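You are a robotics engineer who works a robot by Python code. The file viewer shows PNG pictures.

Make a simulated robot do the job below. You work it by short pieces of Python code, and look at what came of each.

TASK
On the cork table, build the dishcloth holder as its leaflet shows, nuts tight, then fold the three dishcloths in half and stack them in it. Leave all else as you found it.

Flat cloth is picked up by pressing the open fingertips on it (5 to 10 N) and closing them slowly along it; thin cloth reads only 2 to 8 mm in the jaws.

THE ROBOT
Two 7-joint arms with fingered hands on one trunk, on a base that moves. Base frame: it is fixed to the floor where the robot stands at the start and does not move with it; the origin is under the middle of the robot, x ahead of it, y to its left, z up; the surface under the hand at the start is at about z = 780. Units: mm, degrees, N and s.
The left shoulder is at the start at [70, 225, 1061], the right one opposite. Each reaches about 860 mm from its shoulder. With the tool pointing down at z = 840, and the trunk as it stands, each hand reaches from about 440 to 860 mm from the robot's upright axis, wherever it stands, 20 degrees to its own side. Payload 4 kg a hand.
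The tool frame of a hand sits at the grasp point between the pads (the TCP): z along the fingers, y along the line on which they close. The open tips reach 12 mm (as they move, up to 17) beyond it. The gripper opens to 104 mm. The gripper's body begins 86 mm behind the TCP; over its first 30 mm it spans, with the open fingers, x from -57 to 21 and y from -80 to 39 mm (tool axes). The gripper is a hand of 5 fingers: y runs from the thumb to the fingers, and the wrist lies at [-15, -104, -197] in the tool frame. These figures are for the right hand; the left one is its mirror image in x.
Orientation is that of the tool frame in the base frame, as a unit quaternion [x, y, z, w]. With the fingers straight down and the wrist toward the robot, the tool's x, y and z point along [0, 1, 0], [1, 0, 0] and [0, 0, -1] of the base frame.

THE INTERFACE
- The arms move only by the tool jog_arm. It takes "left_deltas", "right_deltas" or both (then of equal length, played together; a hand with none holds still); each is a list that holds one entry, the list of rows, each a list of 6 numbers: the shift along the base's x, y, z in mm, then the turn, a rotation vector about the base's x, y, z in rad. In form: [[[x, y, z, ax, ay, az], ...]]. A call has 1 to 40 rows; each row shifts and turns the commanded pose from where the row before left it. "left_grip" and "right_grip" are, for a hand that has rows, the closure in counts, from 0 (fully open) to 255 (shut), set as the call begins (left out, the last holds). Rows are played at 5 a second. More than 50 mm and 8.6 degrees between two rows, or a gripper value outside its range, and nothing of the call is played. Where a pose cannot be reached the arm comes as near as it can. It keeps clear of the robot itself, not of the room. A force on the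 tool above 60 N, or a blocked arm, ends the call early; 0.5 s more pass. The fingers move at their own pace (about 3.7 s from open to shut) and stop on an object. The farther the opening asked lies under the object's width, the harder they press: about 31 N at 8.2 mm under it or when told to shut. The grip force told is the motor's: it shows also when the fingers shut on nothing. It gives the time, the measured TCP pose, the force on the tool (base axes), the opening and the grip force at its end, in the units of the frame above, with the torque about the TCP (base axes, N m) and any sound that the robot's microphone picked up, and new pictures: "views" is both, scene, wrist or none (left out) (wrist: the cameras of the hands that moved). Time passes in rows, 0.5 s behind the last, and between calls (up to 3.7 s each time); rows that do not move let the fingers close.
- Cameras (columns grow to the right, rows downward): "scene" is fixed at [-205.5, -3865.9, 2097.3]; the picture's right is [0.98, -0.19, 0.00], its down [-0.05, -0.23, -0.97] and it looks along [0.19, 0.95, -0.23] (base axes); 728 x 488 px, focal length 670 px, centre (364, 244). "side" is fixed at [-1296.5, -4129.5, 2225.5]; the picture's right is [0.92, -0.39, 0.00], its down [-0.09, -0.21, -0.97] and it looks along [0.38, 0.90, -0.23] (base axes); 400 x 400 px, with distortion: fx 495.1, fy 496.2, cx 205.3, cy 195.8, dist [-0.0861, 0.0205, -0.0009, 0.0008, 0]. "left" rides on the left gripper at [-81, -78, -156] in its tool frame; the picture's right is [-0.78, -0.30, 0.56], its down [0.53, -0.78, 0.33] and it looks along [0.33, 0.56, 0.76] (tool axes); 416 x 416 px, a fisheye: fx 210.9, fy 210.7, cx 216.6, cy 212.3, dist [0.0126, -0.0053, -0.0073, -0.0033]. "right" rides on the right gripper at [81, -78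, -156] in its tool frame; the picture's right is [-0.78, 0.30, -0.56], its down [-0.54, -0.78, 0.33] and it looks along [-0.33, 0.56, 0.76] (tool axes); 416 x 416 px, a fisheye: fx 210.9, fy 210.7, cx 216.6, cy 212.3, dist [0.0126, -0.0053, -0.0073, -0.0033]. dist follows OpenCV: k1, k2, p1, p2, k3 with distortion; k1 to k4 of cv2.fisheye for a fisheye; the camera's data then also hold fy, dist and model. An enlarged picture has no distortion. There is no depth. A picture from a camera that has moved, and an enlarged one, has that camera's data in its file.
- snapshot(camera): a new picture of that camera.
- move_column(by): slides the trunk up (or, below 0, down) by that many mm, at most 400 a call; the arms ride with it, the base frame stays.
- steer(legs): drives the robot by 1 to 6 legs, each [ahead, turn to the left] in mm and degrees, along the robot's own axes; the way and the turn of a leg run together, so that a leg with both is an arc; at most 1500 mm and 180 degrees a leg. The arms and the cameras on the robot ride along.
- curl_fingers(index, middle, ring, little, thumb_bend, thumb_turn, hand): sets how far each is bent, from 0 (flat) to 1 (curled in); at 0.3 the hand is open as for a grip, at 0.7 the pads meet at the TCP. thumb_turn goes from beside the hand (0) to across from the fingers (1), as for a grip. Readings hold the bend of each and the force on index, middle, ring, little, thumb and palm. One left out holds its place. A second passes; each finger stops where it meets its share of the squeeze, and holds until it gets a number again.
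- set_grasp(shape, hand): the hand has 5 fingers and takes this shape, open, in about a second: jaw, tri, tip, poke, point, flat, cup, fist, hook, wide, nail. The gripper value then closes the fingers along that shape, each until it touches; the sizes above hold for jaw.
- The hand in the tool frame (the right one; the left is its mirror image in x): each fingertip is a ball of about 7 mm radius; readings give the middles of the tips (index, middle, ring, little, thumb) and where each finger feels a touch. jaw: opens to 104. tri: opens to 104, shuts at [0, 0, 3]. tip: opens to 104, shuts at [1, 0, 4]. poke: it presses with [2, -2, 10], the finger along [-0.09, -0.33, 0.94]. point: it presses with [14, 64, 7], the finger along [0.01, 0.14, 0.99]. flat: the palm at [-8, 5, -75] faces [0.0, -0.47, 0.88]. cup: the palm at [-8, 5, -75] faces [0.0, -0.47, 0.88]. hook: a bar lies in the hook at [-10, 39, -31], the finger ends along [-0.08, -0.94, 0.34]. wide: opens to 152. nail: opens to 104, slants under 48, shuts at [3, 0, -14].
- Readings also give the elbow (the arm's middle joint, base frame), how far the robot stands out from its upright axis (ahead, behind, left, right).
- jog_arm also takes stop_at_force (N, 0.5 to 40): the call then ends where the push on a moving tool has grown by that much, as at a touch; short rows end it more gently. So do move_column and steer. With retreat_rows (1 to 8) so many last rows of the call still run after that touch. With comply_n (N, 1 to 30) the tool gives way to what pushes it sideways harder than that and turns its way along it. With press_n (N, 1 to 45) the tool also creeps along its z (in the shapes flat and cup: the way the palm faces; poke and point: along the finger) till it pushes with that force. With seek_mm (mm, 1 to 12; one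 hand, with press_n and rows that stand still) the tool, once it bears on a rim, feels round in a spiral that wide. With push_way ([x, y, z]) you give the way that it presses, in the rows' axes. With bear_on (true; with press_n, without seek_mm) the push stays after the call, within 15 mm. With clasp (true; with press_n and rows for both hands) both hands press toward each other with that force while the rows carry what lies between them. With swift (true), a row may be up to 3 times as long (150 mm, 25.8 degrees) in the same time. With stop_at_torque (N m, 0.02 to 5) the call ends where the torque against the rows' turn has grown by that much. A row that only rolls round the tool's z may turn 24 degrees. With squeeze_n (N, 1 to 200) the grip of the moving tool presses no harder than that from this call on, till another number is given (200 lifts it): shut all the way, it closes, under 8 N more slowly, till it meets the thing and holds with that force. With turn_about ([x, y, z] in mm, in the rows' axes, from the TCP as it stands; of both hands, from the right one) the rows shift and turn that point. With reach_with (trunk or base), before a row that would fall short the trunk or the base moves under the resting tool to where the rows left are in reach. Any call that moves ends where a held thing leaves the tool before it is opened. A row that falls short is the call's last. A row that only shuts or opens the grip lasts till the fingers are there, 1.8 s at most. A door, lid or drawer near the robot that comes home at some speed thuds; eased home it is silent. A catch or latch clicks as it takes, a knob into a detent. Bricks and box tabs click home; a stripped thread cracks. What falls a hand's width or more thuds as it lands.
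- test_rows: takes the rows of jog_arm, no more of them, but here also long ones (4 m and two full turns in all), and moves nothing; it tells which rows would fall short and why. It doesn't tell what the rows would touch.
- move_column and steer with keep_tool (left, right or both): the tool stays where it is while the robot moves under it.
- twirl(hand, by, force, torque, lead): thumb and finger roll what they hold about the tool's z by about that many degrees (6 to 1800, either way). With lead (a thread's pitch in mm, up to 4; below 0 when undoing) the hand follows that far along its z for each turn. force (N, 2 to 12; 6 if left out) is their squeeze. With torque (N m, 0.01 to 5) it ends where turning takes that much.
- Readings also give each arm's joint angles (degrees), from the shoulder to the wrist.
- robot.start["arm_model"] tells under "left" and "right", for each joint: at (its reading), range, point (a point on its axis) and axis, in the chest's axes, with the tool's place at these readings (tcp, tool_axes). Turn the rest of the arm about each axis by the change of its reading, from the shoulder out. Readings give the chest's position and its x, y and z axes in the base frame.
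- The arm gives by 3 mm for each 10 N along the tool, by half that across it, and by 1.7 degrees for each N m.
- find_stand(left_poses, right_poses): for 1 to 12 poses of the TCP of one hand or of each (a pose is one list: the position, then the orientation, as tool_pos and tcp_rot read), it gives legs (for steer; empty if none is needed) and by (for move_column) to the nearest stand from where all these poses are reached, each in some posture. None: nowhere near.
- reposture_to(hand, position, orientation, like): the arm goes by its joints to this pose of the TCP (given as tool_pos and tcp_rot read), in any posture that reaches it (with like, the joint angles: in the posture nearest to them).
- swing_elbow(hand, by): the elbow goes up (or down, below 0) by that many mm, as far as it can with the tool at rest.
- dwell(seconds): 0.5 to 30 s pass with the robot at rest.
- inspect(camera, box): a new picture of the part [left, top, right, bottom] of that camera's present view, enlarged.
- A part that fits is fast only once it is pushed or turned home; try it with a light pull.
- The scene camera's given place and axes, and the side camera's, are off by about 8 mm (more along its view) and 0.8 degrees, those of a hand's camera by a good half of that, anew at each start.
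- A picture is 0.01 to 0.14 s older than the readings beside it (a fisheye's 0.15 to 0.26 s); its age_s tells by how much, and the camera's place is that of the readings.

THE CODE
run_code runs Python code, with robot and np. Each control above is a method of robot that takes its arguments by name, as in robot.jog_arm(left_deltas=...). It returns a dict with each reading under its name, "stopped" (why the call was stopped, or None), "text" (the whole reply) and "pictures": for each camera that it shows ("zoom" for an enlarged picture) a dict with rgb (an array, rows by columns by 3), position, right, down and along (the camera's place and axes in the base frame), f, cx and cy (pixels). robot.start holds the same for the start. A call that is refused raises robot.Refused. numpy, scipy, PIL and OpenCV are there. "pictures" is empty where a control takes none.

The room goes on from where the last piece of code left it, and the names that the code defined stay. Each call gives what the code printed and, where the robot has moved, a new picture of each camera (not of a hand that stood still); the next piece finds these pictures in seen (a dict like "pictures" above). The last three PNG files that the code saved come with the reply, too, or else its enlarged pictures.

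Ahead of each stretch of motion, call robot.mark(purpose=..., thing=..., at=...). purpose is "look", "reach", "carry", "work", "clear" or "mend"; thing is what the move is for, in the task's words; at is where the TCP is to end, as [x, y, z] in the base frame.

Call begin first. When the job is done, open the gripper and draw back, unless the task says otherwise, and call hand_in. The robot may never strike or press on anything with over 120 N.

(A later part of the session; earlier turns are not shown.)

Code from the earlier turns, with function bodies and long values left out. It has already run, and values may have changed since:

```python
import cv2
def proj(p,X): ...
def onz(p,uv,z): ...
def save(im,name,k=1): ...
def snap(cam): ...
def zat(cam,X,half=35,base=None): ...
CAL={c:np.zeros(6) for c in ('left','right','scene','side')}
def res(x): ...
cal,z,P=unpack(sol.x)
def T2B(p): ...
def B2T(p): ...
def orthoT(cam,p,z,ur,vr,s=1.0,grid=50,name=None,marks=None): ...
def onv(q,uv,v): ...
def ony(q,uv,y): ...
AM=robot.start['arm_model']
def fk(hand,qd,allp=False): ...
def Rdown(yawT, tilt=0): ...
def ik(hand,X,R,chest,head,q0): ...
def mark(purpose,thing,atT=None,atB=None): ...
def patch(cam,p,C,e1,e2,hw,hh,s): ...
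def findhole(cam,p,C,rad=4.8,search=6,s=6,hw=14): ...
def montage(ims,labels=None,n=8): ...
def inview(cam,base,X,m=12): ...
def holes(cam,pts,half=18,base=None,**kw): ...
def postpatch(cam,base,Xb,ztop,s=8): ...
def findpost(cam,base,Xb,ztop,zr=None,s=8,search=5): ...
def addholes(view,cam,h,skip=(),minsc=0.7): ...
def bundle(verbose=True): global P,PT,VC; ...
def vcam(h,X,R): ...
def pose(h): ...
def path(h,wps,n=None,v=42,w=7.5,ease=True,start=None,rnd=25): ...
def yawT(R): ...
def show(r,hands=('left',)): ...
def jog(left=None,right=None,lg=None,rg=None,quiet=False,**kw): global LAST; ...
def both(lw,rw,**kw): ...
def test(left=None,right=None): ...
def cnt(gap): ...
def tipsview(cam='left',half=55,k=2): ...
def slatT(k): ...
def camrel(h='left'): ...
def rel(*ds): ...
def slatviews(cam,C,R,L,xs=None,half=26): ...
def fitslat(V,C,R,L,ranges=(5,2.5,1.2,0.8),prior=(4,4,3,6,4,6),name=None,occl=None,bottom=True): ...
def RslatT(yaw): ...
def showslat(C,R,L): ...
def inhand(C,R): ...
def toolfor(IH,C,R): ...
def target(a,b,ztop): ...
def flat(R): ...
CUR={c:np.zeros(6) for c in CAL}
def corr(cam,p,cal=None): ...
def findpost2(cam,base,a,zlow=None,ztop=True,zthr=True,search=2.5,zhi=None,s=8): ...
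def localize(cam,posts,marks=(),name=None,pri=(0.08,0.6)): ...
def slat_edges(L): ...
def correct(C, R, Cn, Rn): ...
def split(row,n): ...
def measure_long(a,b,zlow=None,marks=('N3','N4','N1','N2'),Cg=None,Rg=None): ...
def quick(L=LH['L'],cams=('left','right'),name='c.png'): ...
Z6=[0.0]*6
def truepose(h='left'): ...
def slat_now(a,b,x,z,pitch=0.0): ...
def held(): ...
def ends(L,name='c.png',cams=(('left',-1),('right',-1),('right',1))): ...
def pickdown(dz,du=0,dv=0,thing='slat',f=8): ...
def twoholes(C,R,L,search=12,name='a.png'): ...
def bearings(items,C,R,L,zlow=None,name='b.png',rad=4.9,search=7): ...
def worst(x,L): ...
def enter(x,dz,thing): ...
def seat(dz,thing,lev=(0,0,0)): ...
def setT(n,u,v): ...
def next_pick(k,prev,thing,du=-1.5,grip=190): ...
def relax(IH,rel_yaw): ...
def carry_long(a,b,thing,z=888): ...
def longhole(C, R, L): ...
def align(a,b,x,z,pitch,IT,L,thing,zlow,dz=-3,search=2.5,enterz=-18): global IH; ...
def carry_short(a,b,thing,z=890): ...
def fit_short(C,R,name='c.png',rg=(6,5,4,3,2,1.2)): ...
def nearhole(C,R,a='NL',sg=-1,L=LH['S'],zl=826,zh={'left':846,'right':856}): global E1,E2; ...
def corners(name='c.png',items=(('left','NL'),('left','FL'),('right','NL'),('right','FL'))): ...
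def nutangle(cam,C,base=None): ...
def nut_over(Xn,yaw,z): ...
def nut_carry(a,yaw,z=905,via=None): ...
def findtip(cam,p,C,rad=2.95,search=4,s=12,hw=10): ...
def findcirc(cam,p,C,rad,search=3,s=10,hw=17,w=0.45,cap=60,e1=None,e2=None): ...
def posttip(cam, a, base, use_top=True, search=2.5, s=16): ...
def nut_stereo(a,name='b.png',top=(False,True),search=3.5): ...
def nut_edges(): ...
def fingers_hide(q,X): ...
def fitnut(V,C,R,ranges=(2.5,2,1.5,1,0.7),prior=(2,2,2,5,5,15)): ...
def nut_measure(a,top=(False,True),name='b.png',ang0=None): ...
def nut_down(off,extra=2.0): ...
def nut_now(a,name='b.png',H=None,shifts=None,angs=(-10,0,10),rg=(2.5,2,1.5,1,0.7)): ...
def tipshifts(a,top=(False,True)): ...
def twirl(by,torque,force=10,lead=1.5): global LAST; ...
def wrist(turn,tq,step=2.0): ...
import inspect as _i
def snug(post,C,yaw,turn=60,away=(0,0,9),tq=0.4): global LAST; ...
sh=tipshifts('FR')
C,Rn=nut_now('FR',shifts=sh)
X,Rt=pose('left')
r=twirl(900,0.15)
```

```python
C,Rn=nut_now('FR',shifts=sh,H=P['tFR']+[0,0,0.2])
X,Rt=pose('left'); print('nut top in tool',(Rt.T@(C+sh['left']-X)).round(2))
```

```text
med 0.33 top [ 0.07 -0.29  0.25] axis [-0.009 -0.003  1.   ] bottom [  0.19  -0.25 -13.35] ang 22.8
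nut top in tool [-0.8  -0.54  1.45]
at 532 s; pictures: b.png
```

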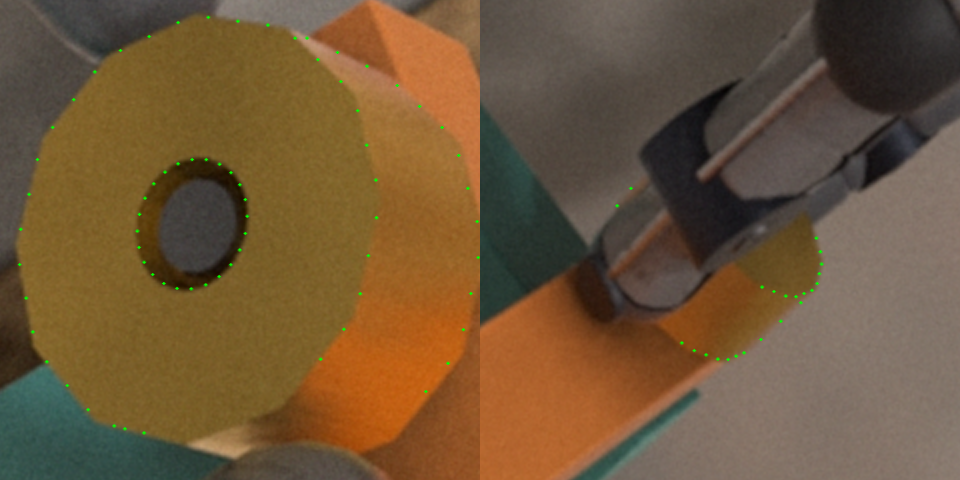

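```python
Cn=C+sh['left']; R=Rdown(12); Xg=Cn-R@[0,-0.8,0]; Xg[2]=865.6
X0,R0=pose('left')
up=rel((0,0,4),(0,0,8),(-4,0,6),(-10,0,1),(-5,0,0))
X1=X0+T2B([-19,0,19])
dn=path('left',[(np.r_[Xg[:2],881],R),(Xg,R)],n=9,v=12,start=(X1,R0),rnd=5)
t=test(up+dn+rel(*[(0,0,0,0,0,-4)]*8))
if t['text'].startswith('every row'):
    mark('reach','nut',atB=Xg)
    r=jog(up,quiet=True,squeeze_n=200)
    LAST=robot.set_grasp(shape='tri',hand='left')
    dn=path('left',[(np.r_[Xg[:2],881],R),(Xg,R)],n=9,v=12,rnd=5)
    r=jog([Z6]*3+dn,lg=cnt(37)); print('err',B2T(pose('left')[0]-Xg).round(2))
    if r['stopped'] is None:
        r=jog([Z6],lg=255,squeeze_n=24); print(r['left_touch'],r['left_ft_torque'])
        if r['stopped'] is None and r['left_finger forces'][4]>6:
            mark('work','nut',atB=Xg); r=wrist(30,0.35)
```

```text
every row is in reach
left fingertips at the last pose, as now bent (base frame): [[1006.0, -27.0, 861.0], [980.0, -20.0, 916.0], [976.0, -3.0, 924.0], [976.0, 9.0, 930.0], [962.0, -28.0, 863.0]]
t 538.3 stopped None []
left T [ 894.6 -409.7  865.8] yaw 11.72 zax [-0.004 -0.001 -1.   ] F [1.2 0.9 1.1] gap 35.3 gf 0.1 ff [0.1, 0.0, 0.1, 0.1, 1.3, 0.0]
   tips [[-7.8, 25.9, 4.0], [7.7, 25.1, 4.1], [25.0, -7.3, -54.9], [35.8, -7.8, -62.4], [0.4, -25.8, 3.0]] q [92.0, -6.0, -94.0, 49.0, 57.0, -88.0, 91.0] elb [ 708. -117. 1072.] chestz 1064.2
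err [-0.4  -0.28  0.2 ]
t 540.0 stopped None []
left T [ 893.8 -409.9  865.6] yaw 11.72 zax [-0.004 -0.001 -1.   ] F [-0.6 -1.1  2.5] gap 16.5 gf 24.6 ff [12.0, 9.8, 0.1, 0.0, 25.0, 0.1]
   tips [[-9.3, 14.9, 4.0], [8.8, 14.5, 3.4], [25.4, -7.3, -60.8], [35.6, -6.6, -67.1], [-0.5, -18.0, 3.7]] q [92.0, -6.0, -94.0, 49.0, 57.0, -88.0, 91.0] elb [ 708. -117. 1072.] chestz 1064.2
[[-8.7, 11.2, 3.6], [8.0, 11.2, 3.0], None, None, [-0.2, -13.9, 4.3]] [-0.3, 0.16, -0.03]
t 544.0 stopped None []
left T [ 895.9 -407.2  866. ] yaw -17.73 zax [ 0.005  0.003 -1.   ] F [0.7 5.  2. ] gap 14.0 gf 24.3 ff [17.1, 7.9, 0.1, 0.0, 20.8, 0.1]
   tips [[-8.8, 16.1, 4.7], [8.1, 13.0, 3.5], [25.2, -4.1, -64.9], [37.1, -5.1, -71.2], [0.8, -17.6, 3.2]] q [92.0, 5.0, -93.0, 64.0, 58.0, -74.0, 70.0] elb [ 737.  -58. 1072.] chestz 1063.7
torque [-0.35, -0.16, 0.08] [[-9.6, 14.7, 8.7], [5.0, 8.4, 4.6], None, None, [-1.0, -13.2, 3.2]] ["left joints allow a turn about the tool's z of: [90.0, -50.0]"]
at 544 s; pictures: scene, left, side
```

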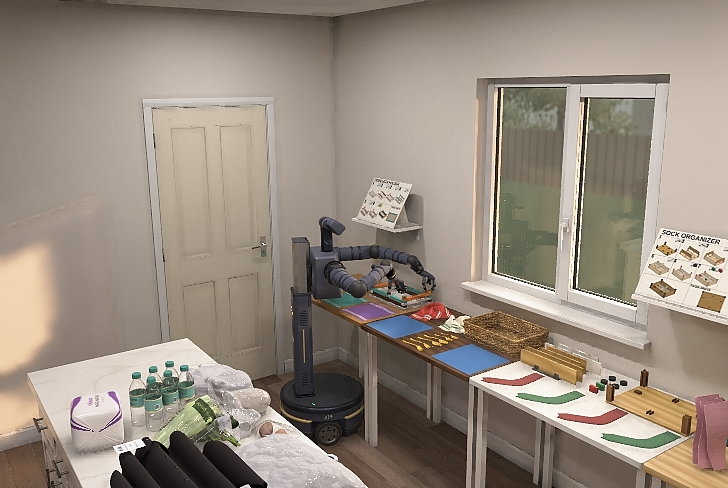

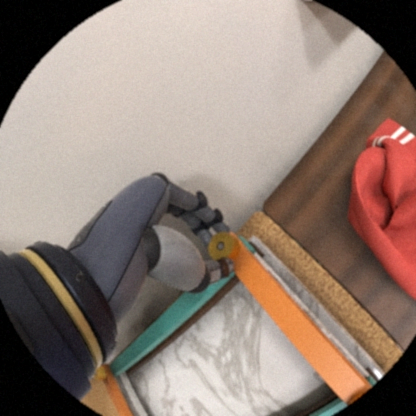

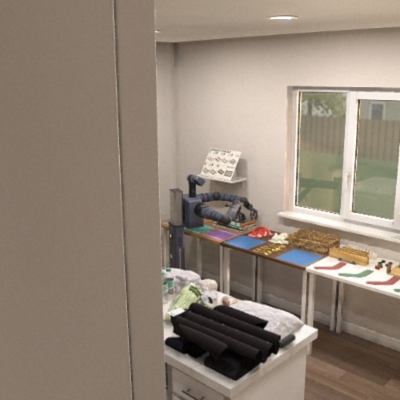

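```python
C,Rn=nut_now('FR',shifts=sh,H=P['tFR']+[0,0,0.2])
```

```text
med 0.4 top [ 1.07 -0.3  -0.45] axis [-0.006  0.004  1.   ] bottom [  1.15  -0.35 -14.05] ang 8.7
at 544 s; pictures: b.png
```

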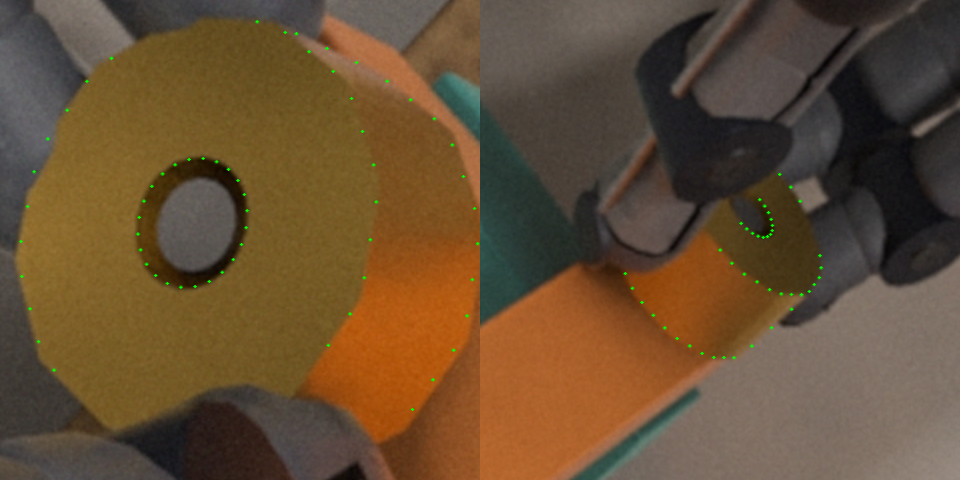

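```python
print(LAST['text'][:1500])
r=robot.dwell(seconds=1.0); print(r['left_ft_torque'],r['left_wrist_force']); print([l for l in r['text'].split('\n') if 'mean' in l or 'torque' in l]); LAST=r
```

```text
time_s: 544.0
left_tool_pos: [983.8, -24.8, 866.0]
left_tcp_rot: [0.674, 0.739, 0.003, 0.0]
left_wrist_force: [-1.3, 4.9, 2.0]
left_mean force: [-1.4, 4.96, 1.74]
left_ft_torque: [-0.35, -0.16, 0.08]
left_finger_gap: 14.0
left_grasp_force: 24.3
left_shape: tri
left_bend: [0.62, 0.66, 1.0, 1.0, 0.62, 1.0]
left_finger forces: [17.1, 7.9, 0.1, 0.0, 20.8, 0.1]
left_fingertips: [[-8.8, 16.1, 4.7], [8.1, 13.0, 3.5], [25.2, -4.1, -64.9], [37.1, -5.1, -71.2], [0.8, -17.6, 3.2]]
left_touch: [[-9.6, 14.7, 8.7], [5.0, 8.4, 4.6], -, -, [-1.0, -13.2, 3.2]]
left_joint angles: [91.5, 5.1, -92.9, 64.3, 57.8, -73.5, 70.1]
left_elbow: [701.0, 235.0, 1072.0]
right_tool_pos: [706.7, -243.5, 929.0]
right_tcp_rot: [0.408, 0.913, -0.001, 0.0]
right_wrist_force: [0.2, 0.1, 0.4]
right_mean force: [0.14, 0.16, 0.48]
right_ft_torque: [-0.15, 0.13, -0.12]
right_finger_gap: 103.6
right_grasp_force: 0.0
right_shape: jaw
right_bend: [0.3, 0.3, 0.3, 0.3, 0.3, 0.97]
right_finger forces: [0.1, 0.0, 0.0, 0.1, 0.0, 0.1]
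right_fingertips: [[6.1, 58.4, 2.3], [-10.8, 59.5, 4.4], [-28.0, 59.0, 0.0], [-43.4, 57.1, -18.8], [0.2, -59.1, 2.0]]
right_joint angles: [91.9, 82.8, -78.1, 133.0, -86.5, 63.4, -169.8]
right_elbow: [433.0, -550.0, 1070.0]
left joints allow a turn about the tool's z of: [90.0, -50.0]
trunk travel left (down, up): [-559.0, 381.0]
robot x, y, heading: [296.5, -0.7, 0.2]
stands out: [730.0, 270.0, 310.0, 620.0]
chest position: [301.1, 0.5, 1063.7]
chest axes: [[1.0, 0.0013, 0.0003], [-0.0013, 1.0, 
[-0.24, -0.2, -0.04] [-1.4, 3.8, 1.8]
['left_mean force: [-1.38, 4.64, 1.94]', 'left_ft_torque: [-0.24, -0.2, -0.04]', 'right_mean force: [0.14, 0.15, 0.49]', 'right_ft_torque: [-0.15, 0.13, -0.13]']
at 545 s; pictures: scene, side
```

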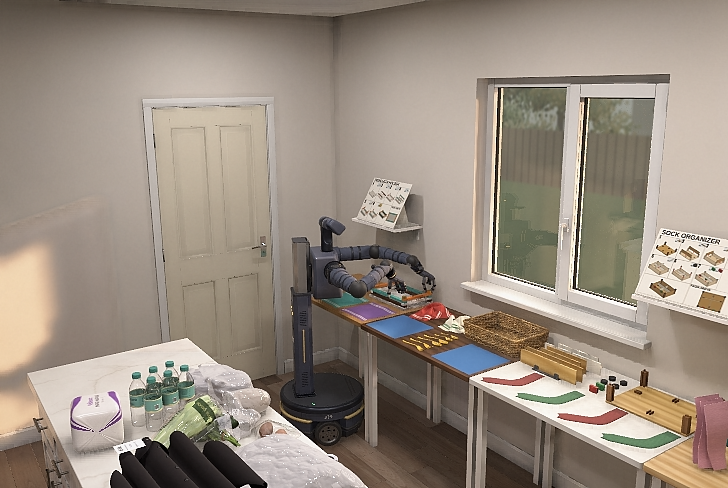

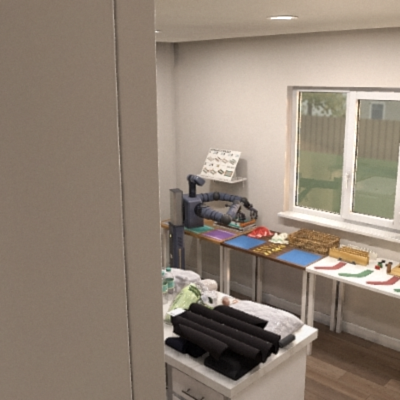

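```python
R=Rdown(8); Cn=T2B([894.2,-409.3,864.5]); Xg=Cn-R@[0,-0.8,0]; Xg[2]=865.3
mark('work','nut',atB=Xg)
r=jog([Z6],lg=cnt(38),squeeze_n=200); print(r['left_ft_torque'])
r=jog(path('left',[(Xg,R)],w=8)); print('err',B2T(pose('left')[0]-Xg).round(2),r['left_ft_torque'])
if r['stopped'] is None:
    r=jog([Z6],lg=255,squeeze_n=30); print(r['left_touch'],r['left_ft_torque'])
    if r['stopped'] is None and r['left_finger forces'][4]>6:
        r=wrist(20,0.35)
```

```text
t 546.5 stopped None []
left T [ 894.2 -409.3  865.2] yaw -18.22 zax [-0.002  0.004 -1.   ] F [0.6 0.6 0.4] gap 42.0 gf 0.1 ff [0.1, 0.0, 0.0, 0.0, 1.4, 0.1]
   tips [[-8.2, 26.5, 3.8], [8.1, 27.7, 3.7], [25.7, -7.2, -55.7], [36.8, -7.5, -63.5], [-0.4, -31.1, 2.6]] q [92.0, 5.0, -93.0, 64.0, 58.0, -73.0, 69.0] elb [ 737.  -59. 1071.] chestz 1063.7
[-0.11, -0.05, 0.07]
t 548.2 stopped None []
left T [ 894.8 -409.5  865.4] yaw 8.33 zax [-0.003  0.    -1.   ] F [0.1 0.2 0.1] gap 39.8 gf 0.1 ff [0.0, 0.0, 0.0, 0.0, 0.9, 0.1]
   tips [[-7.7, 26.3, 4.0], [8.4, 25.9, 3.8], [25.7, -7.2, -55.7], [35.8, -8.2, -62.5], [-0.3, -26.9, 3.3]] q [92.0, -5.0, -94.0, 52.0, 57.0, -87.0, 89.0] elb [ 712. -109. 1073.] chestz 1064.3
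err [-0.16 -0.3   0.1 ] [-0.15, 0.0, -0.01]
t 549.9 stopped None []
left T [ 894.6 -409.3  865.3] yaw 8.33 zax [-0.002 -0.001 -1.   ] F [-0.8  0.8 -0.4] gap 19.0 gf 25.3 ff [9.0, 8.3, 0.0, 0.0, 19.8, 0.0]
   tips [[-8.6, 15.3, 3.1], [9.4, 13.7, 2.6], [25.1, -7.5, -59.7], [35.6, -7.7, -67.0], [-0.2, -19.0, 1.9]] q [92.0, -5.0, -94.0, 52.0, 57.0, -87.0, 89.0] elb [ 712. -108. 1073.] chestz 1064.3
[[-7.4, 11.7, 4.0], [4.4, 10.7, 4.6], None, None, [-0.3, -14.4, 2.6]] [-0.23, 0.02, 0.0]
t 553.2 stopped None []
left T [ 904.4 -408.5  865.8] yaw -11.55 zax [ 0.01  -0.006 -1.   ] F [16.  -3.5  2.4] gap 0.0 gf 30.1 ff [14.4, 0.0, 0.0, 0.0, 0.0, 0.0]
   tips [[-8.4, 6.1, 3.7], [9.0, 12.4, 5.7], [24.7, -4.6, -65.3], [37.3, -4.9, -70.2], [5.2, 8.2, -4.3]] q [91.0, 3.0, -92.0, 61.0, 56.0, -76.0, 75.0] elb [ 734.  -68. 1071.] chestz 1064.3
torque [-0.1, 0.09, -0.05] [[-8.4, 2.5, 4.5], None, None, None, None] ["left joints allow a turn about the tool's z of: [90.0, -40.0]"]
at 553 s; pictures: scene, left, side
```

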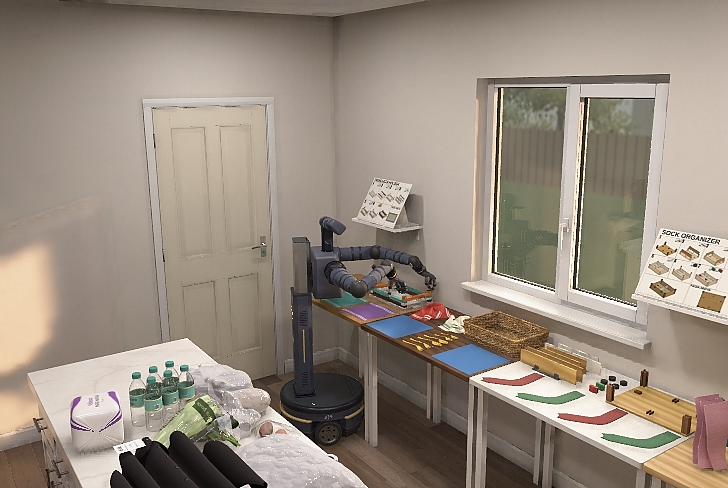

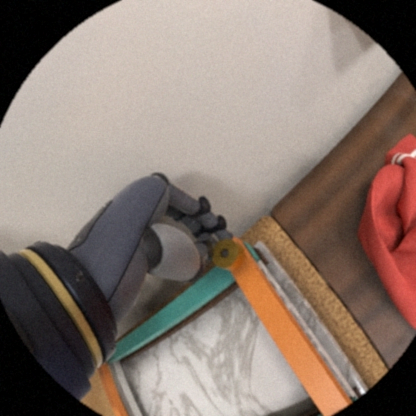

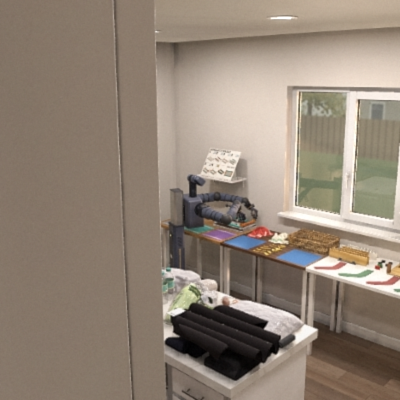

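```python
C,Rn=nut_now('FR',shifts=sh,H=P['tFR']+[0,0,0.2])
```

```text
med 0.71 top [ 0.95 -1.15 -0.67] axis [ 0.01  -0.006  1.   ] bottom [  0.82  -1.07 -14.27] ang 5.7
at 553 s; pictures: b.png
```

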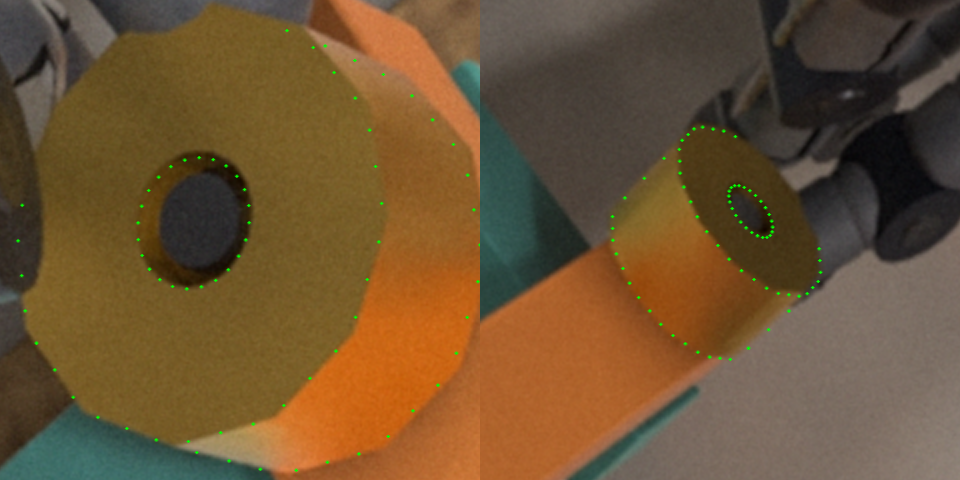

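```python
X0=T2B([894.6,-409.4,865.3])
mark('clear','nut',atB=X0+T2B([-60,25,55]))
r=jog(rel((0,0,2),(0,0,4),(0,0,6),(0,0,6),(-2,0,8),(-12,5,12),(-22,10,10),(-24,10,7)),lg=cnt(45),squeeze_n=200)
```

```text
t 555.3 stopped None []
left T [ 834.9 -383.9  920.4] yaw -11.88 zax [ 0.002 -0.004 -1.   ] F [ 0.8 -0.1  0.6] gap 45.4 gf 0.0 ff [0.0, 0.0, 0.0, 0.1, 0.0, 0.1]
   tips [[-8.3, 30.0, 3.4], [9.4, 30.2, 3.7], [25.0, -6.5, -55.8], [36.4, -7.7, -62.2], [0.6, -31.2, 2.8]] q [98.0, 9.0, -91.0, 81.0, 60.0, -87.0, 84.0] elb [ 742.  -37. 1107.] chestz 1064.2
at 555 s; pictures: scene, left, side
```

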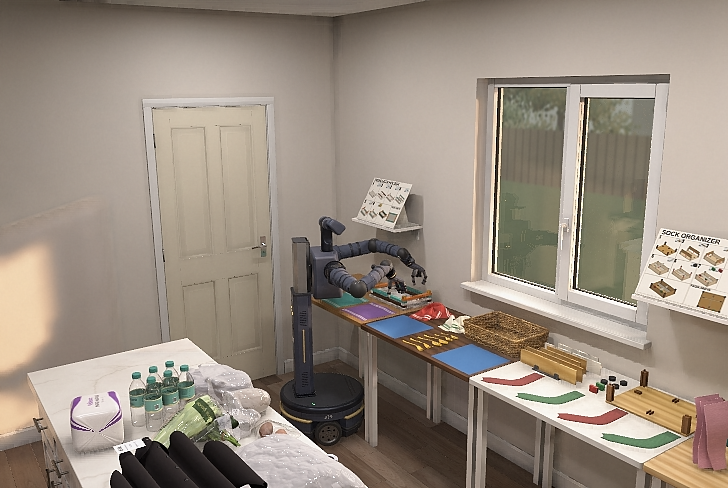

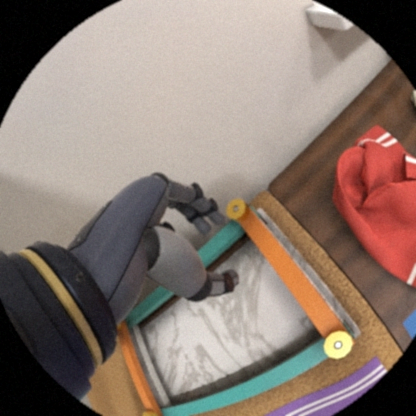

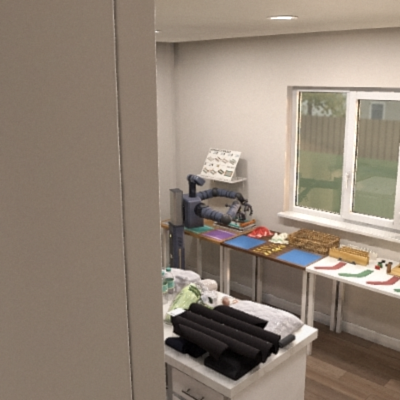

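```python
pl=snap('left'); pr=snap('right'); ps=snap('scene')
orthoT('right',pr,779.3,(330,960),(-470,430),1.0,50,'a.png')
z=zat('right',T2B([790,-250,830]),110,pr); save(z['rgb'],'b.png')
q=corr('scene',ps)
for px in [(338,352),(300,358),(200,372)]:
    print(px,B2T(onz(q,px,0)).round(0))
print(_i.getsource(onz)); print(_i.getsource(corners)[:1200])
```

```text
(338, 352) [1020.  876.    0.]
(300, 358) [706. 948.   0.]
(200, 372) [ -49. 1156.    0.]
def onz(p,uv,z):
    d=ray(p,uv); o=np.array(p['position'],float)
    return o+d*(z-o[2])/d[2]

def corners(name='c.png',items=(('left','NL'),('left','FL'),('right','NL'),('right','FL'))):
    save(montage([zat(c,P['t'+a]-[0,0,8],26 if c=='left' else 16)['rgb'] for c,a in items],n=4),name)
at 555 s; pictures: a.png, b.png
```

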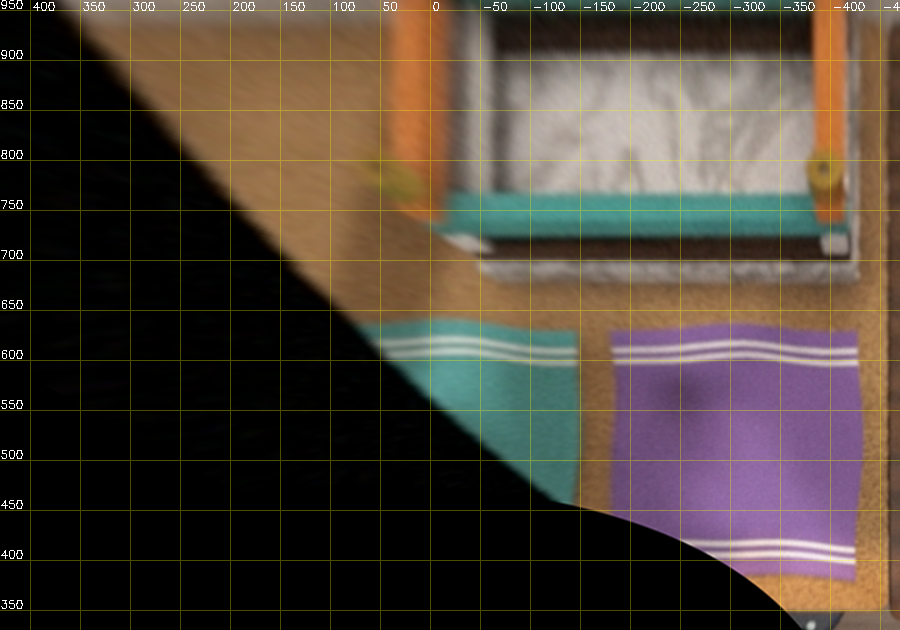

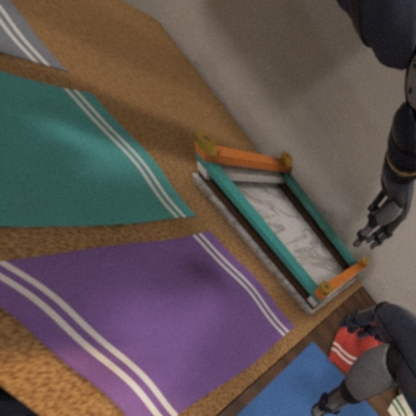

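```python
def evalstand(st,poses,q0s):
    u0,v0,h,dz=st; ch=T2B([u0,v0,1063+dz]); out=[]
    for hand,X,yaw in poses:
        q,e,m,el=ik(hand,T2B(X),Rdown(yaw),ch,h+23,q0s[hand]); out.append((hand,round(e,1),round(m),q.round(0).astype(int).tolist(),B2T(el).round(0).astype(int).tolist()))
    return out
qL=[85,50,-83,110,55,-80,70]; qRf=[92,83,-78,133,-86,63,-150]; qRn=[70,60,-70,120,100,-67,-10]
print(AM['right']['range'], AM['right']['at'], AM['left']['at'])
def pair(u,vc,z,yw=15,hw=100): return [('left',[u,vc+hw,z],-yw),('right',[u,vc-hw,z],yw)]
for nm,st,ps_ in [('purple',(110,-110,-12,40),pair(504,-303,792)+pair(504,-303,940)),('place',(150,-110,-12,40),pair(855,-247,815)+pair(700,-247,920))]:
    for qr in (qRf,qRn):
        print(nm,st)
        for o in evalstand(st,ps_,{'left':qL,'right':qr}): print('   ',o)
```

```text
[[-66.0, 170.0], [-23.0, 147.0], [-147.0, 147.0], [2.0, 144.0], [-164.0, 164.0], [-115.0, 115.0], [-172.0, 172.0]] [108.87, 6.17, -87.34, 109.36, -106.85, 96.5, -78.15] [65.01, 126.77, -59.48, 129.87, 102.38, -51.42, 8.68]
purple (110, -110, -12, 40)
    ('left', np.float64(0.0), 20, [81, 17, -106, 124, 37, -92, 109], [551, 107, 1049])
    ('right', np.float64(0.0), 15, [65, 68, -86, 129, -135, 52, -135], [194, -664, 1045])
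    ('left', np.float64(0.0), 16, [114, 17, -103, 128, 69, -83, 111], [531, 109, 1229])
    ('right', np.float64(0.0), 12, [91, 70, -84, 132, -107, 65, -141], [195, -669, 1107])
purple (110, -110, -12, 40)
    ('left', np.float64(0.0), 20, [81, 17, -106, 124, 37, -92, 109], [551, 107, 1049])
    ('right', np.float64(0.0), 15, [46, 66, -65, 129, 46, -57, 39], [181, -657, 1007])
    ('left', np.float64(0.0), 16, [114, 17, -103, 128, 69, -83, 111], [531, 109, 1229])
    ('right', np.float64(0.0), 12, [81, 70, -73, 132, 72, -69, 38], [197, -668, 1089])
place (150, -110, -12, 40)
    ('left', np.float64(0.0), 47, [73, 24, -78, 72, 46, -64, 50], [580, 149, 1017])
    ('right', np.float64(0.0), 2, [83, 17, -95, 51, -97, 44, -170], [468, -486, 1064])
    ('left', np.float64(0.0), 32, [95, 35, -93, 112, 58, -79, 78], [576, 204, 1127])
    ('right', np.float64(0.0), 31, [97, 43, -96, 102, -108, 57, -141], [378, -602, 1130])
place (150, -110, -12, 40)
    ('left', np.float64(0.0), 47, [73, 24, -78, 72, 46, -64, 50], [580, 149, 1017])
    ('right', np.float64(0.0), 39, [73, 16, -69, 51, 63, -54, 6], [461, -478, 1013])
    ('left', np.float64(0.0), 32, [95, 35, -93, 112, 58, -79, 78], [576, 204, 1127])
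    ('right', np.float64(0.0), 42, [83, 42, -78, 102, 66, -67, 35], [380, -600, 1075])
at 555 s; pictures: none, as the robot has not moved
```

```python
def tst(lw,rw,n=260):
    a,b=both(lw,rw,v=48,w=8.4,ease=False,rnd=0)
    t=robot.test_rows(left_deltas=[a],right_deltas=[b]); return t['text'].split('\n')[0][:n] if t['text'].startswith('every') else t['text'][:n]
for hw in (100,107):
    for yw in (0,5,10,15,20):
        print(hw,yw,tst([(T2B([720,-250+hw+30,920]),Rdown(-yw)),(T2B([720,-250+hw,920]),None)],[(T2B([720,-250-hw-30,920]),Rdown(yw)),(T2B([720,-250-hw,920]),None)]))
```

```text
100 0 every row is in reach
100 5 every row is in reach
100 10 every row is in reach
100 15 every row is in reach
100 20 every row is in reach
107 0 every row is in reach
107 5 every row is in reach
107 10 every row is in reach
107 15 every row is in reach
107 20 every row is in reach
at 555 s; pictures: scene, side
```

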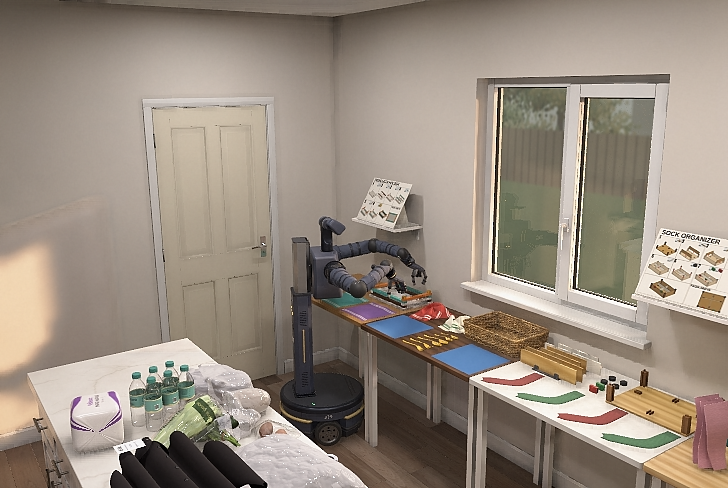

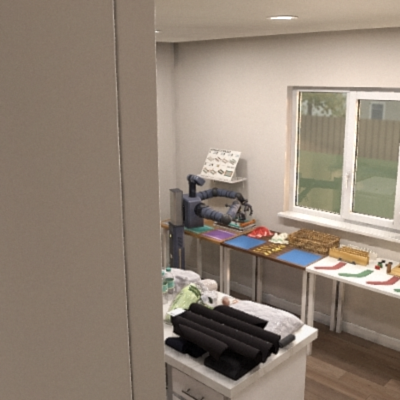

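```python
for hw in (90,80,70,60,50,40,30):
    print(hw,tst([(T2B([720,-250+hw+30,920]),Rdown(0)),(T2B([720,-250+hw,920]),None)],[(T2B([720,-250-hw-30,920]),Rdown(0)),(T2B([720,-250-hw,920]),None)]))
ps=snap('scene'); z=zat('scene',pose('left')[0]+[-60,0,100],55,ps); save(z['rgb'],'a.png')
```

```text
90 every row is in reach
80 every row is in reach
70 every row is in reach
60 every row is in reach
50 every row is in reach
40 every row is in reach
30 every row is in reach
at 555 s; pictures: scene, side, a.png
```

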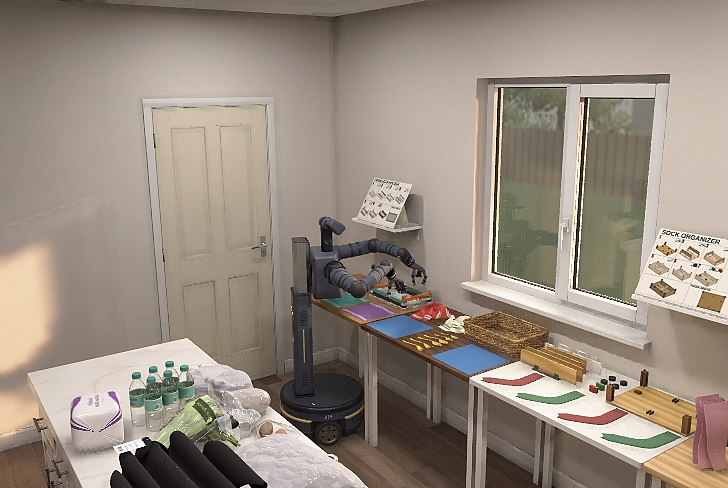

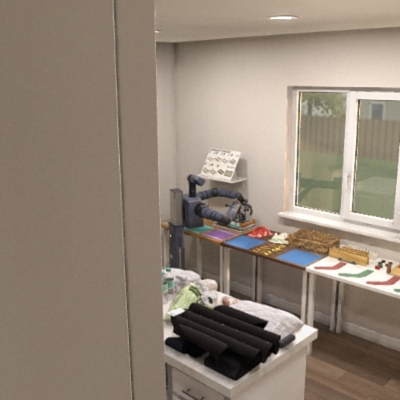

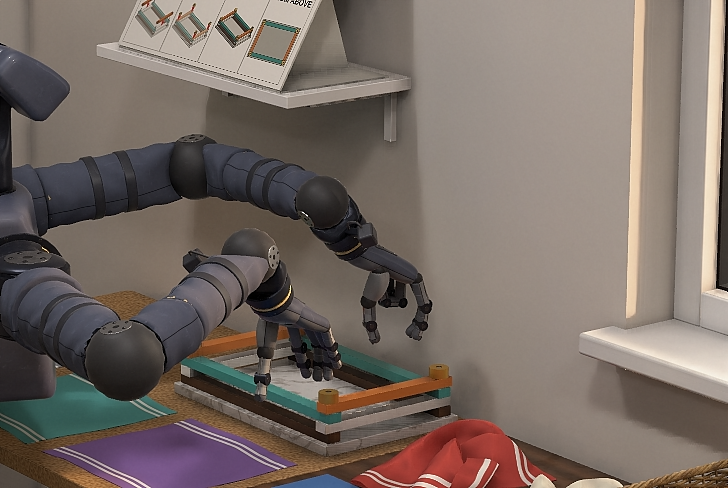

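```python
ims=[]
for cam,hand,half in (('scene','left',14),('scene','right',14),('side','left',11),('side','right',11)):
    X,R=pose(hand); sg=-1 if hand=='left' else 1
    C=X+R@[81*sg,-78,-156]
    b=snap(cam); qb=corr(cam,b) if cam in CAL else b
    p=zat(cam,C,half,qb); q=corr(cam,p) if cam in CAL else p
    im=np.ascontiguousarray(p['rgb']).copy()
    for d,col in (([0,0,0],(255,0,0)),([20*sg,0,0],(0,255,0)),([40*sg,0,0],(0,255,0)),([0,-30,0],(0,128,255)),([0,0,-30],(255,255,0))):
        u,v=proj(q,C+R@np.array(d,float)); cv2.circle(im,(int(u),int(v)),3,col,-1)
    ims.append(cv2.resize(im,(int(im.shape[1]*420/im.shape[0]),420)))
save(np.hstack(ims[:2]),'a.png'); save(np.hstack(ims[2:]),'b.png')
X,R=pose('left'); C=X+R@[-81,-78,-156]; b=snap('right'); print(proj(corr('right',b),C))
```

```text
[342.14528929  76.90915893]
at 555 s; pictures: a.png, b.png
```

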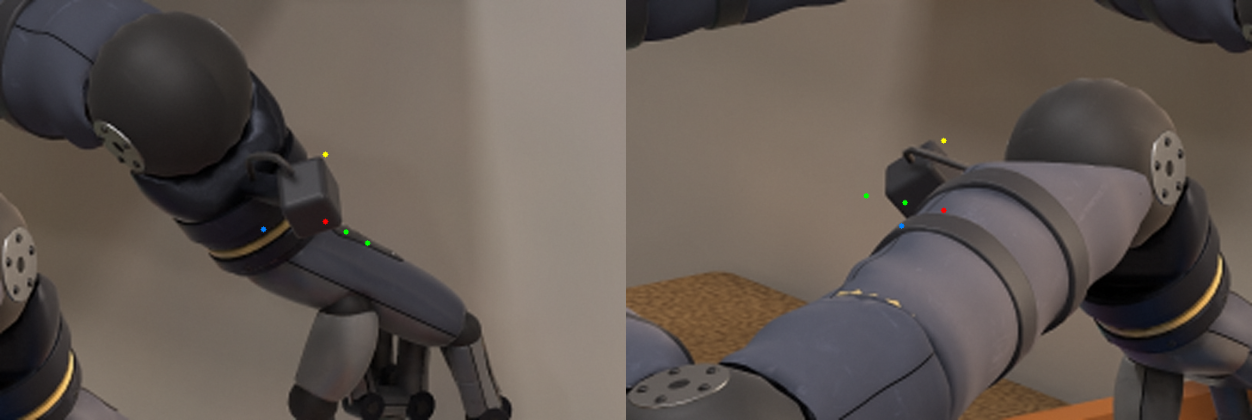

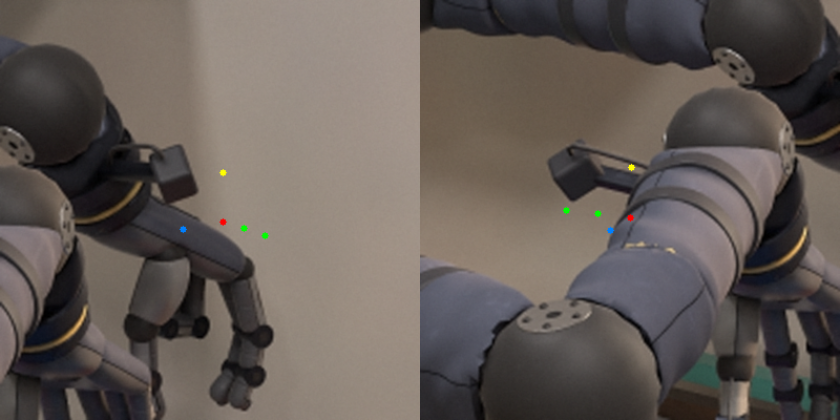

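```python
def score(st,poses):
    o=evalstand(st,poses,{'left':qL,'right':qRf})
    return max(x[1] for x in o),min(x[2] for x in o),min(x[3][3] for x in o),max(x[3][3] for x in o)
def arc(st,d,dh):
    u,v,h,dz=st; a=np.radians(h+dh/2); k=np.sinc(np.radians(dh)/2/np.pi)
    return (u+d*k*np.cos(a),v+d*k*np.sin(a),h+dh,dz)
A0=(273.3,-116.5,-22.8,0)
PP=pair(504,-303,792,10,103)+pair(504,-303,930,10,103); PL=pair(858,-247,812,10,103)+pair(690,-247,915,10,103)
for dz in (0,60):
  for d in (-90,-120,-150):
    for dh in (0,8,16):
        st=arc(A0[:3]+(dz,),d,dh); print(dz,d,dh,np.round(st[:3]),'purple',score(st,PP),'place',score(st,PL))
```

```text
0 -90 0 [190. -82. -23.] purple (np.float64(0.0), 7, 135, 137) place (np.float64(0.0), 5, 50, 126)
0 -90 8 [188. -88. -15.] purple (np.float64(0.0), 2, 131, 142) place (np.float64(0.0), 15, 64, 119)
0 -90 16 [187. -94.  -7.] purple (np.float64(15.0), 0, 127, 144) place (np.float64(0.0), 23, 74, 117)
0 -120 0 [163. -70. -23.] purple (np.float64(0.0), 12, 130, 132) place (np.float64(11.4), 0, 41, 120)
0 -120 8 [160. -78. -15.] purple (np.float64(0.0), 7, 127, 137) place (np.float64(0.0), 5, 51, 113)
0 -120 16 [158. -86.  -7.] purple (np.float64(0.0), 2, 123, 142) place (np.float64(0.0), 15, 64, 111)
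0 -150 0 [135. -58. -23.] purple (np.float64(0.0), 16, 124, 128) place (np.float64(32.2), 0, 37, 113)
0 -150 8 [131. -68. -15.] purple (np.float64(0.0), 13, 123, 131) place (np.float64(10.6), 0, 41, 107)
0 -150 16 [129. -78.  -7.] purple (np.float64(0.0), 7, 119, 137) place (np.float64(0.0), 5, 52, 104)
60 -90 0 [190. -82. -23.] purple (np.float64(0.0), 6, 131, 138) place (np.float64(0.0), 3, 46, 126)
60 -90 8 [188. -88. -15.] purple (np.float64(0.4), 0, 127, 144) place (np.float64(0.0), 16, 60, 120)
60 -90 16 [187. -94.  -7.] purple (np.float64(23.0), 0, 123, 144) place (np.float64(0.0), 24, 71, 118)
60 -120 0 [163. -70. -23.] purple (np.float64(0.0), 11, 126, 133) place (np.float64(15.1), 0, 38, 120)
60 -120 8 [160. -78. -15.] purple (np.float64(0.0), 6, 123, 138) place (np.float64(0.0), 4, 47, 114)
60 -120 16 [158. -86.  -7.] purple (np.float64(0.0), 0, 119, 144) place (np.float64(0.0), 15, 61, 111)
60 -150 0 [135. -58. -23.] purple (np.float64(0.0), 15, 121, 129) place (np.float64(36.2), 0, 34, 114)
60 -150 8 [131. -68. -15.] purple (np.float64(0.0), 12, 119, 132) place (np.float64(14.3), 0, 39, 107)
60 -150 16 [129. -78.  -7.] purple (np.float64(0.0), 6, 115, 138) place (np.float64(0.0), 4, 48, 104)
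at 555 s; pictures: none, as the robot has not moved
```

```python
def standnow():
    c=B2T(LAST['chest position']); ax=np.array(LAST['chest axes'])[0]
    return (c[0],c[1],np.degrees(np.arctan2(ax[1],ax[0]))-23,c[2]-1063)
def hyp(st,X,yaw):
    s0=standnow(); a=np.radians(s0[2]-st[2]); d=np.array(X[:2],float)-st[:2]
    p=np.array(s0[:2])+np.array([[np.cos(a),-np.sin(a)],[np.sin(a),np.cos(a)]])@d
    return T2B([p[0],p[1],X[2]-st[3]+s0[3]]),Rdown(yaw+s0[2]-st[2])
def hyptest(seq,n=330):   # seq: list of (stand, pair)
    lw=[hyp(st,p[0][1],p[0][2]) for st,p in seq]; rw=[hyp(st,p[1][1],p[1][2]) for st,p in seq]
    a,b=both(lw,rw,v=90,w=15,ease=False,rnd=0)
    t=robot.test_rows(left_deltas=[a],right_deltas=[b]); return str(len(a))+' '+(t['text'].split('\n')[0] if t['text'].startswith('every') else t['text'][:n])
pr_=lambda u,v,z: pair(u,v,z,10,103)
A0=standnow(); print(np.round(A0,1))
for d,dh in ((-120,8),(-135,8),(-150,8),(-125,12)):
    S1=arc(A0,d,dh)
    print(np.round(S1),hyptest([(S1,pr_(504,-303,880)),(S1,pr_(504,-303,792)),(S1,pr_(504,-303,940)),(S1,pr_(690,-247,915)),(S1,pr_(858,-247,812))]))
S2=arc(A0,-90,8)
for nm,vc,opts in (('teal',-17,[(-110,15),(-110,25),(-140,15),(-140,25)]),('grey',266,[(-60,35),(-60,45),(-60,55),(-110,35),(-110,45),(-110,55)])):
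    for d,dh in opts:
        S=arc(S2,d,dh); ps_=pr_(504,vc,792)+pr_(504,vc,940)
        print(nm,d,dh,np.round(S),score(S,ps_),hyptest([(S,pr_(504,vc,880)),(S,pr_(504,vc,792)),(S,pr_(504,vc,940))],200))
```

```text
[ 277.3 -117.7  -22.9    1.2]
[164. -79. -15.   1.] 10 every row is in reach
[150. -74. -15.   1.] 10 every row is in reach
[136. -69. -15.   1.] 10 right hand would fall short: row 10 (row 10: joint 7 at its end (1 is at the shoulder); short by 13.0 mm and 0.0 degrees; another posture of the arm reaches the last pose; with reach_with the robot looks for a place from which the rows are in reach)
left fingertips at the last pose, as now bent (base frame): [[1050.0, 108.0, 808
[158. -81. -11.   1.] 10 every row is in reach
teal -110 15 [ 84. -74.   0.   1.] (np.float64(0.0), 5, 132, 139) 6 every row is in reach
teal -110 25 [ 83. -84.  10.   1.] (np.float64(0.0), 6, 131, 138) 6 every row is in reach
teal -140 15 [ 54. -71.   0.   1.] (np.float64(0.0), 11, 127, 133) 6 every row is in reach
teal -140 25 [ 54. -83.  10.   1.] (np.float64(0.0), 10, 125, 134) 6 every row is in reach
grey -60 35 [133. -91.  20.   1.] (np.float64(0.0), 16, 102, 113) 7 every row is in reach
grey -60 45 [134. -96.  30.   1.] (np.float64(0.0), 24, 104, 109) 7 every row is in reach
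grey -60 55 [ 136. -101.   40.    1.] (np.float64(0.0), 21, 94, 116) 8 every row is in reach
grey -110 35 [ 84. -93.  20.   1.] (np.float64(0.0), 20, 97, 104) 7 every row is in reach
grey -110 45 [  86. -103.   30.    1.] (np.float64(0.0), 29, 94, 104) 7 every row is in reach
grey -110 55 [  89. -112.   40.    1.] (np.float64(0.0), 26, 82, 111) 8 every row is in reach
at 555 s; pictures: scene, side
```

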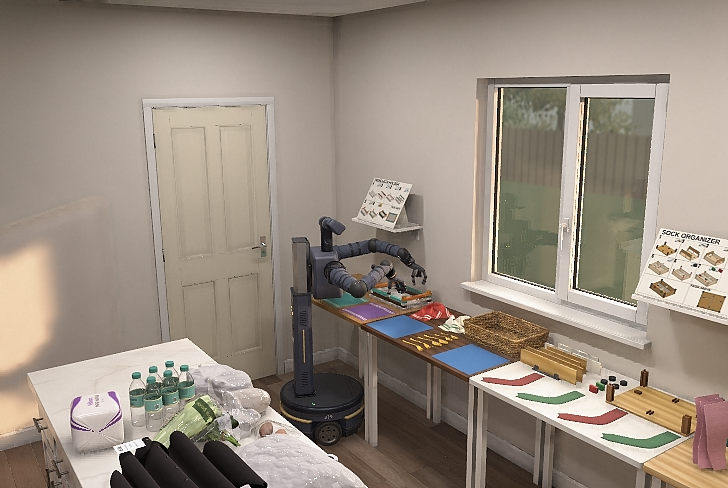

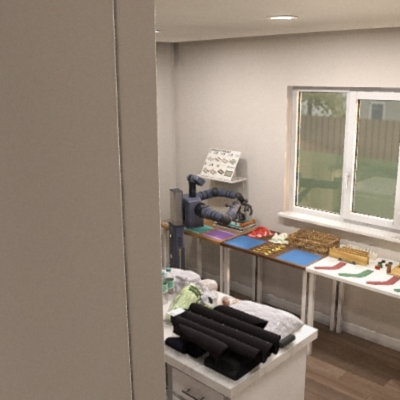

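```python
mark('reach','dishcloth',atT=[504,-200,793])
LAST=r=robot.steer(legs=[[-120,8]]); show(r,('left','right')); print(np.round(standnow(),1))
LAST=robot.set_grasp(shape='tri',hand='right')
XL,XR=T2B([503.3,-201,870]),T2B([504.3,-404,870])
a,b=both([(T2B([620,-205,925]),Rdown(-10)),(XL,None)],[(XR,Rdown(10))],v=38)
t=test(a,b)
if t['text'].startswith('every'):
    r=jog(a,b,lg=cnt(50),rg=cnt(50))
```

```text
t 556.9 stopped None []
left T [ 752.9 -266.7  921.3] yaw -4.2 zax [ 0.002 -0.003 -1.   ] F [0.4 0.3 0.3] gap 45.4 gf 0.0 ff [0.1, 0.1, 0.0, 0.0, 0.1, 0.0]
   tips [[-8.3, 30.0, 3.4], [9.4, 30.2, 3.7], [25.0, -6.5, -55.8], [36.4, -7.7, -62.2], [0.6, -31.2, 2.8]] q [98.0, 9.0, -91.0, 80.0, 60.0, -87.0, 83.0] elb [ 614.   64. 1107.] chestz 1064.2
right T [ 491.7 -419.8  929.6] yaw 26.76 zax [ 0.  0. -1.] F [ 0.4 -0.9  0.1] gap 103.6 gf 0.1 ff [0.1, 0.0, 0.1, 0.0, 0.0, 0.0]
   tips [[6.1, 58.4, 2.3], [-10.8, 59.5, 4.4], [-28.0, 59.0, 0.0], [-43.4, 57.1, -18.8], [0.2, -59.1, 2.0]] q [92.0, 83.0, -78.0, 133.0, -86.0, 63.0, -170.0] elb [ 147. -644. 1070.] chestz 1064.2
[163.9 -78.2 -15.1   1.2]
every row is in reach
left fingertips at the last pose, as now bent (base frame): [[573.0, 9.0, 866.0], [569.0, 27.0, 866.0], [529.0, 34.0, 926.0], [526.0, 45.0, 932.0], [511.0, 4.0, 867.0]]
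right fingertips at the last pose, as now bent (base frame): [[665.0, -136.0, 867.0], [676.0, -150.0, 866.0], [629.0, -200.0, 923.0], [634.0, -211.0, 926.0], [572.0, -207.0, 868.0]]
t 560.2 stopped None []
left T [ 503.  -201.1  870. ] yaw -10.02 zax [ 0.002 -0.004 -1.   ] F [-0.1  0.3  0.2] gap 48.4 gf 0.1 ff [0.1, 0.0, 0.0, 0.1, 0.0, 0.0]
   tips [[-8.4, 31.8, 4.2], [8.9, 32.0, 3.7], [25.0, -6.5, -55.8], [36.4, -7.7, -62.2], [-0.1, -32.1, 3.1]] q [102.0, 7.0, -97.0, 130.0, 66.0, -101.0, 127.0] elb [ 609.   57. 1128.] chestz 1063.1
right T [ 503.8 -403.8  870.3] yaw 10.28 zax [-0.001  0.004 -1.   ] F [0.2 0.2 0.8] gap 49.0 gf 0.0 ff [0.0, 0.1, 0.1, 0.0, 0.0, 0.0]
   tips [[9.3, 32.2, 4.1], [-8.4, 31.9, 3.6], [-25.4, -7.0, -54.8], [-37.3, -8.4, -61.4], [0.2, -33.4, 2.5]] q [85.0, 79.0, -84.0, 139.0, -112.0, 62.0, -139.0] elb [ 173. -645. 1058.] chestz 1063.1
at 560 s; pictures: scene, right, left, side
```

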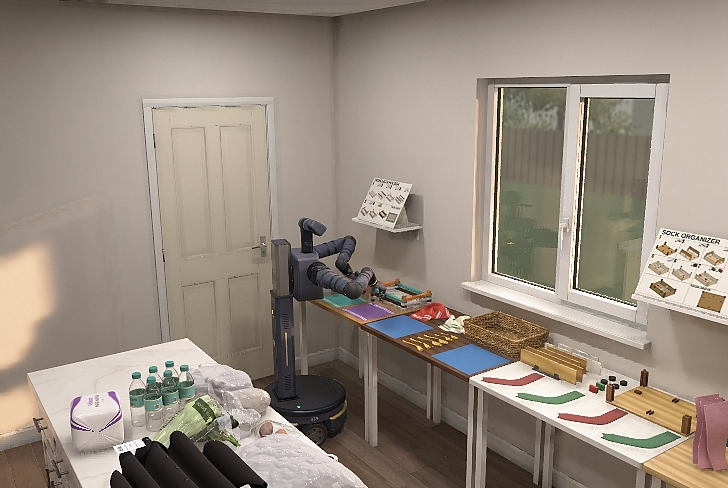

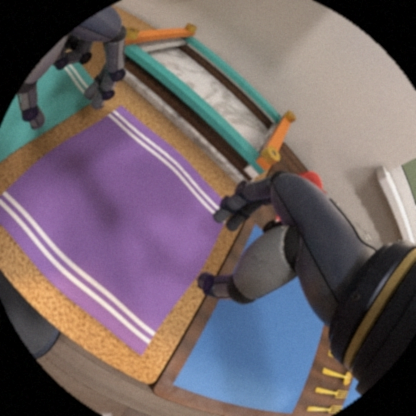

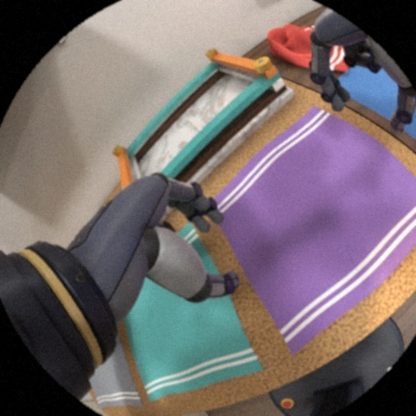

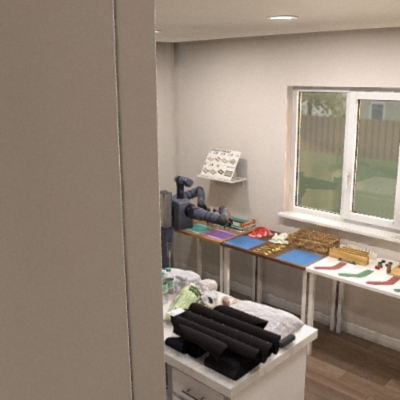

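```python
CUR['left']=np.zeros(6); CUR['right']=np.zeros(6)
pl=snap('left'); pr=snap('right')
mk=[(503.3,-201),(504.3,-404)]
i1=orthoT('left',pl,781,(350,660),(-460,-150),2.2,50,None,mk); i2=orthoT('right',pr,781,(350,660),(-460,-150),2.2,50,None,mk)
save(np.hstack([i1,i2]),'a.png')
```

```text
at 560 s; pictures: a.png
```

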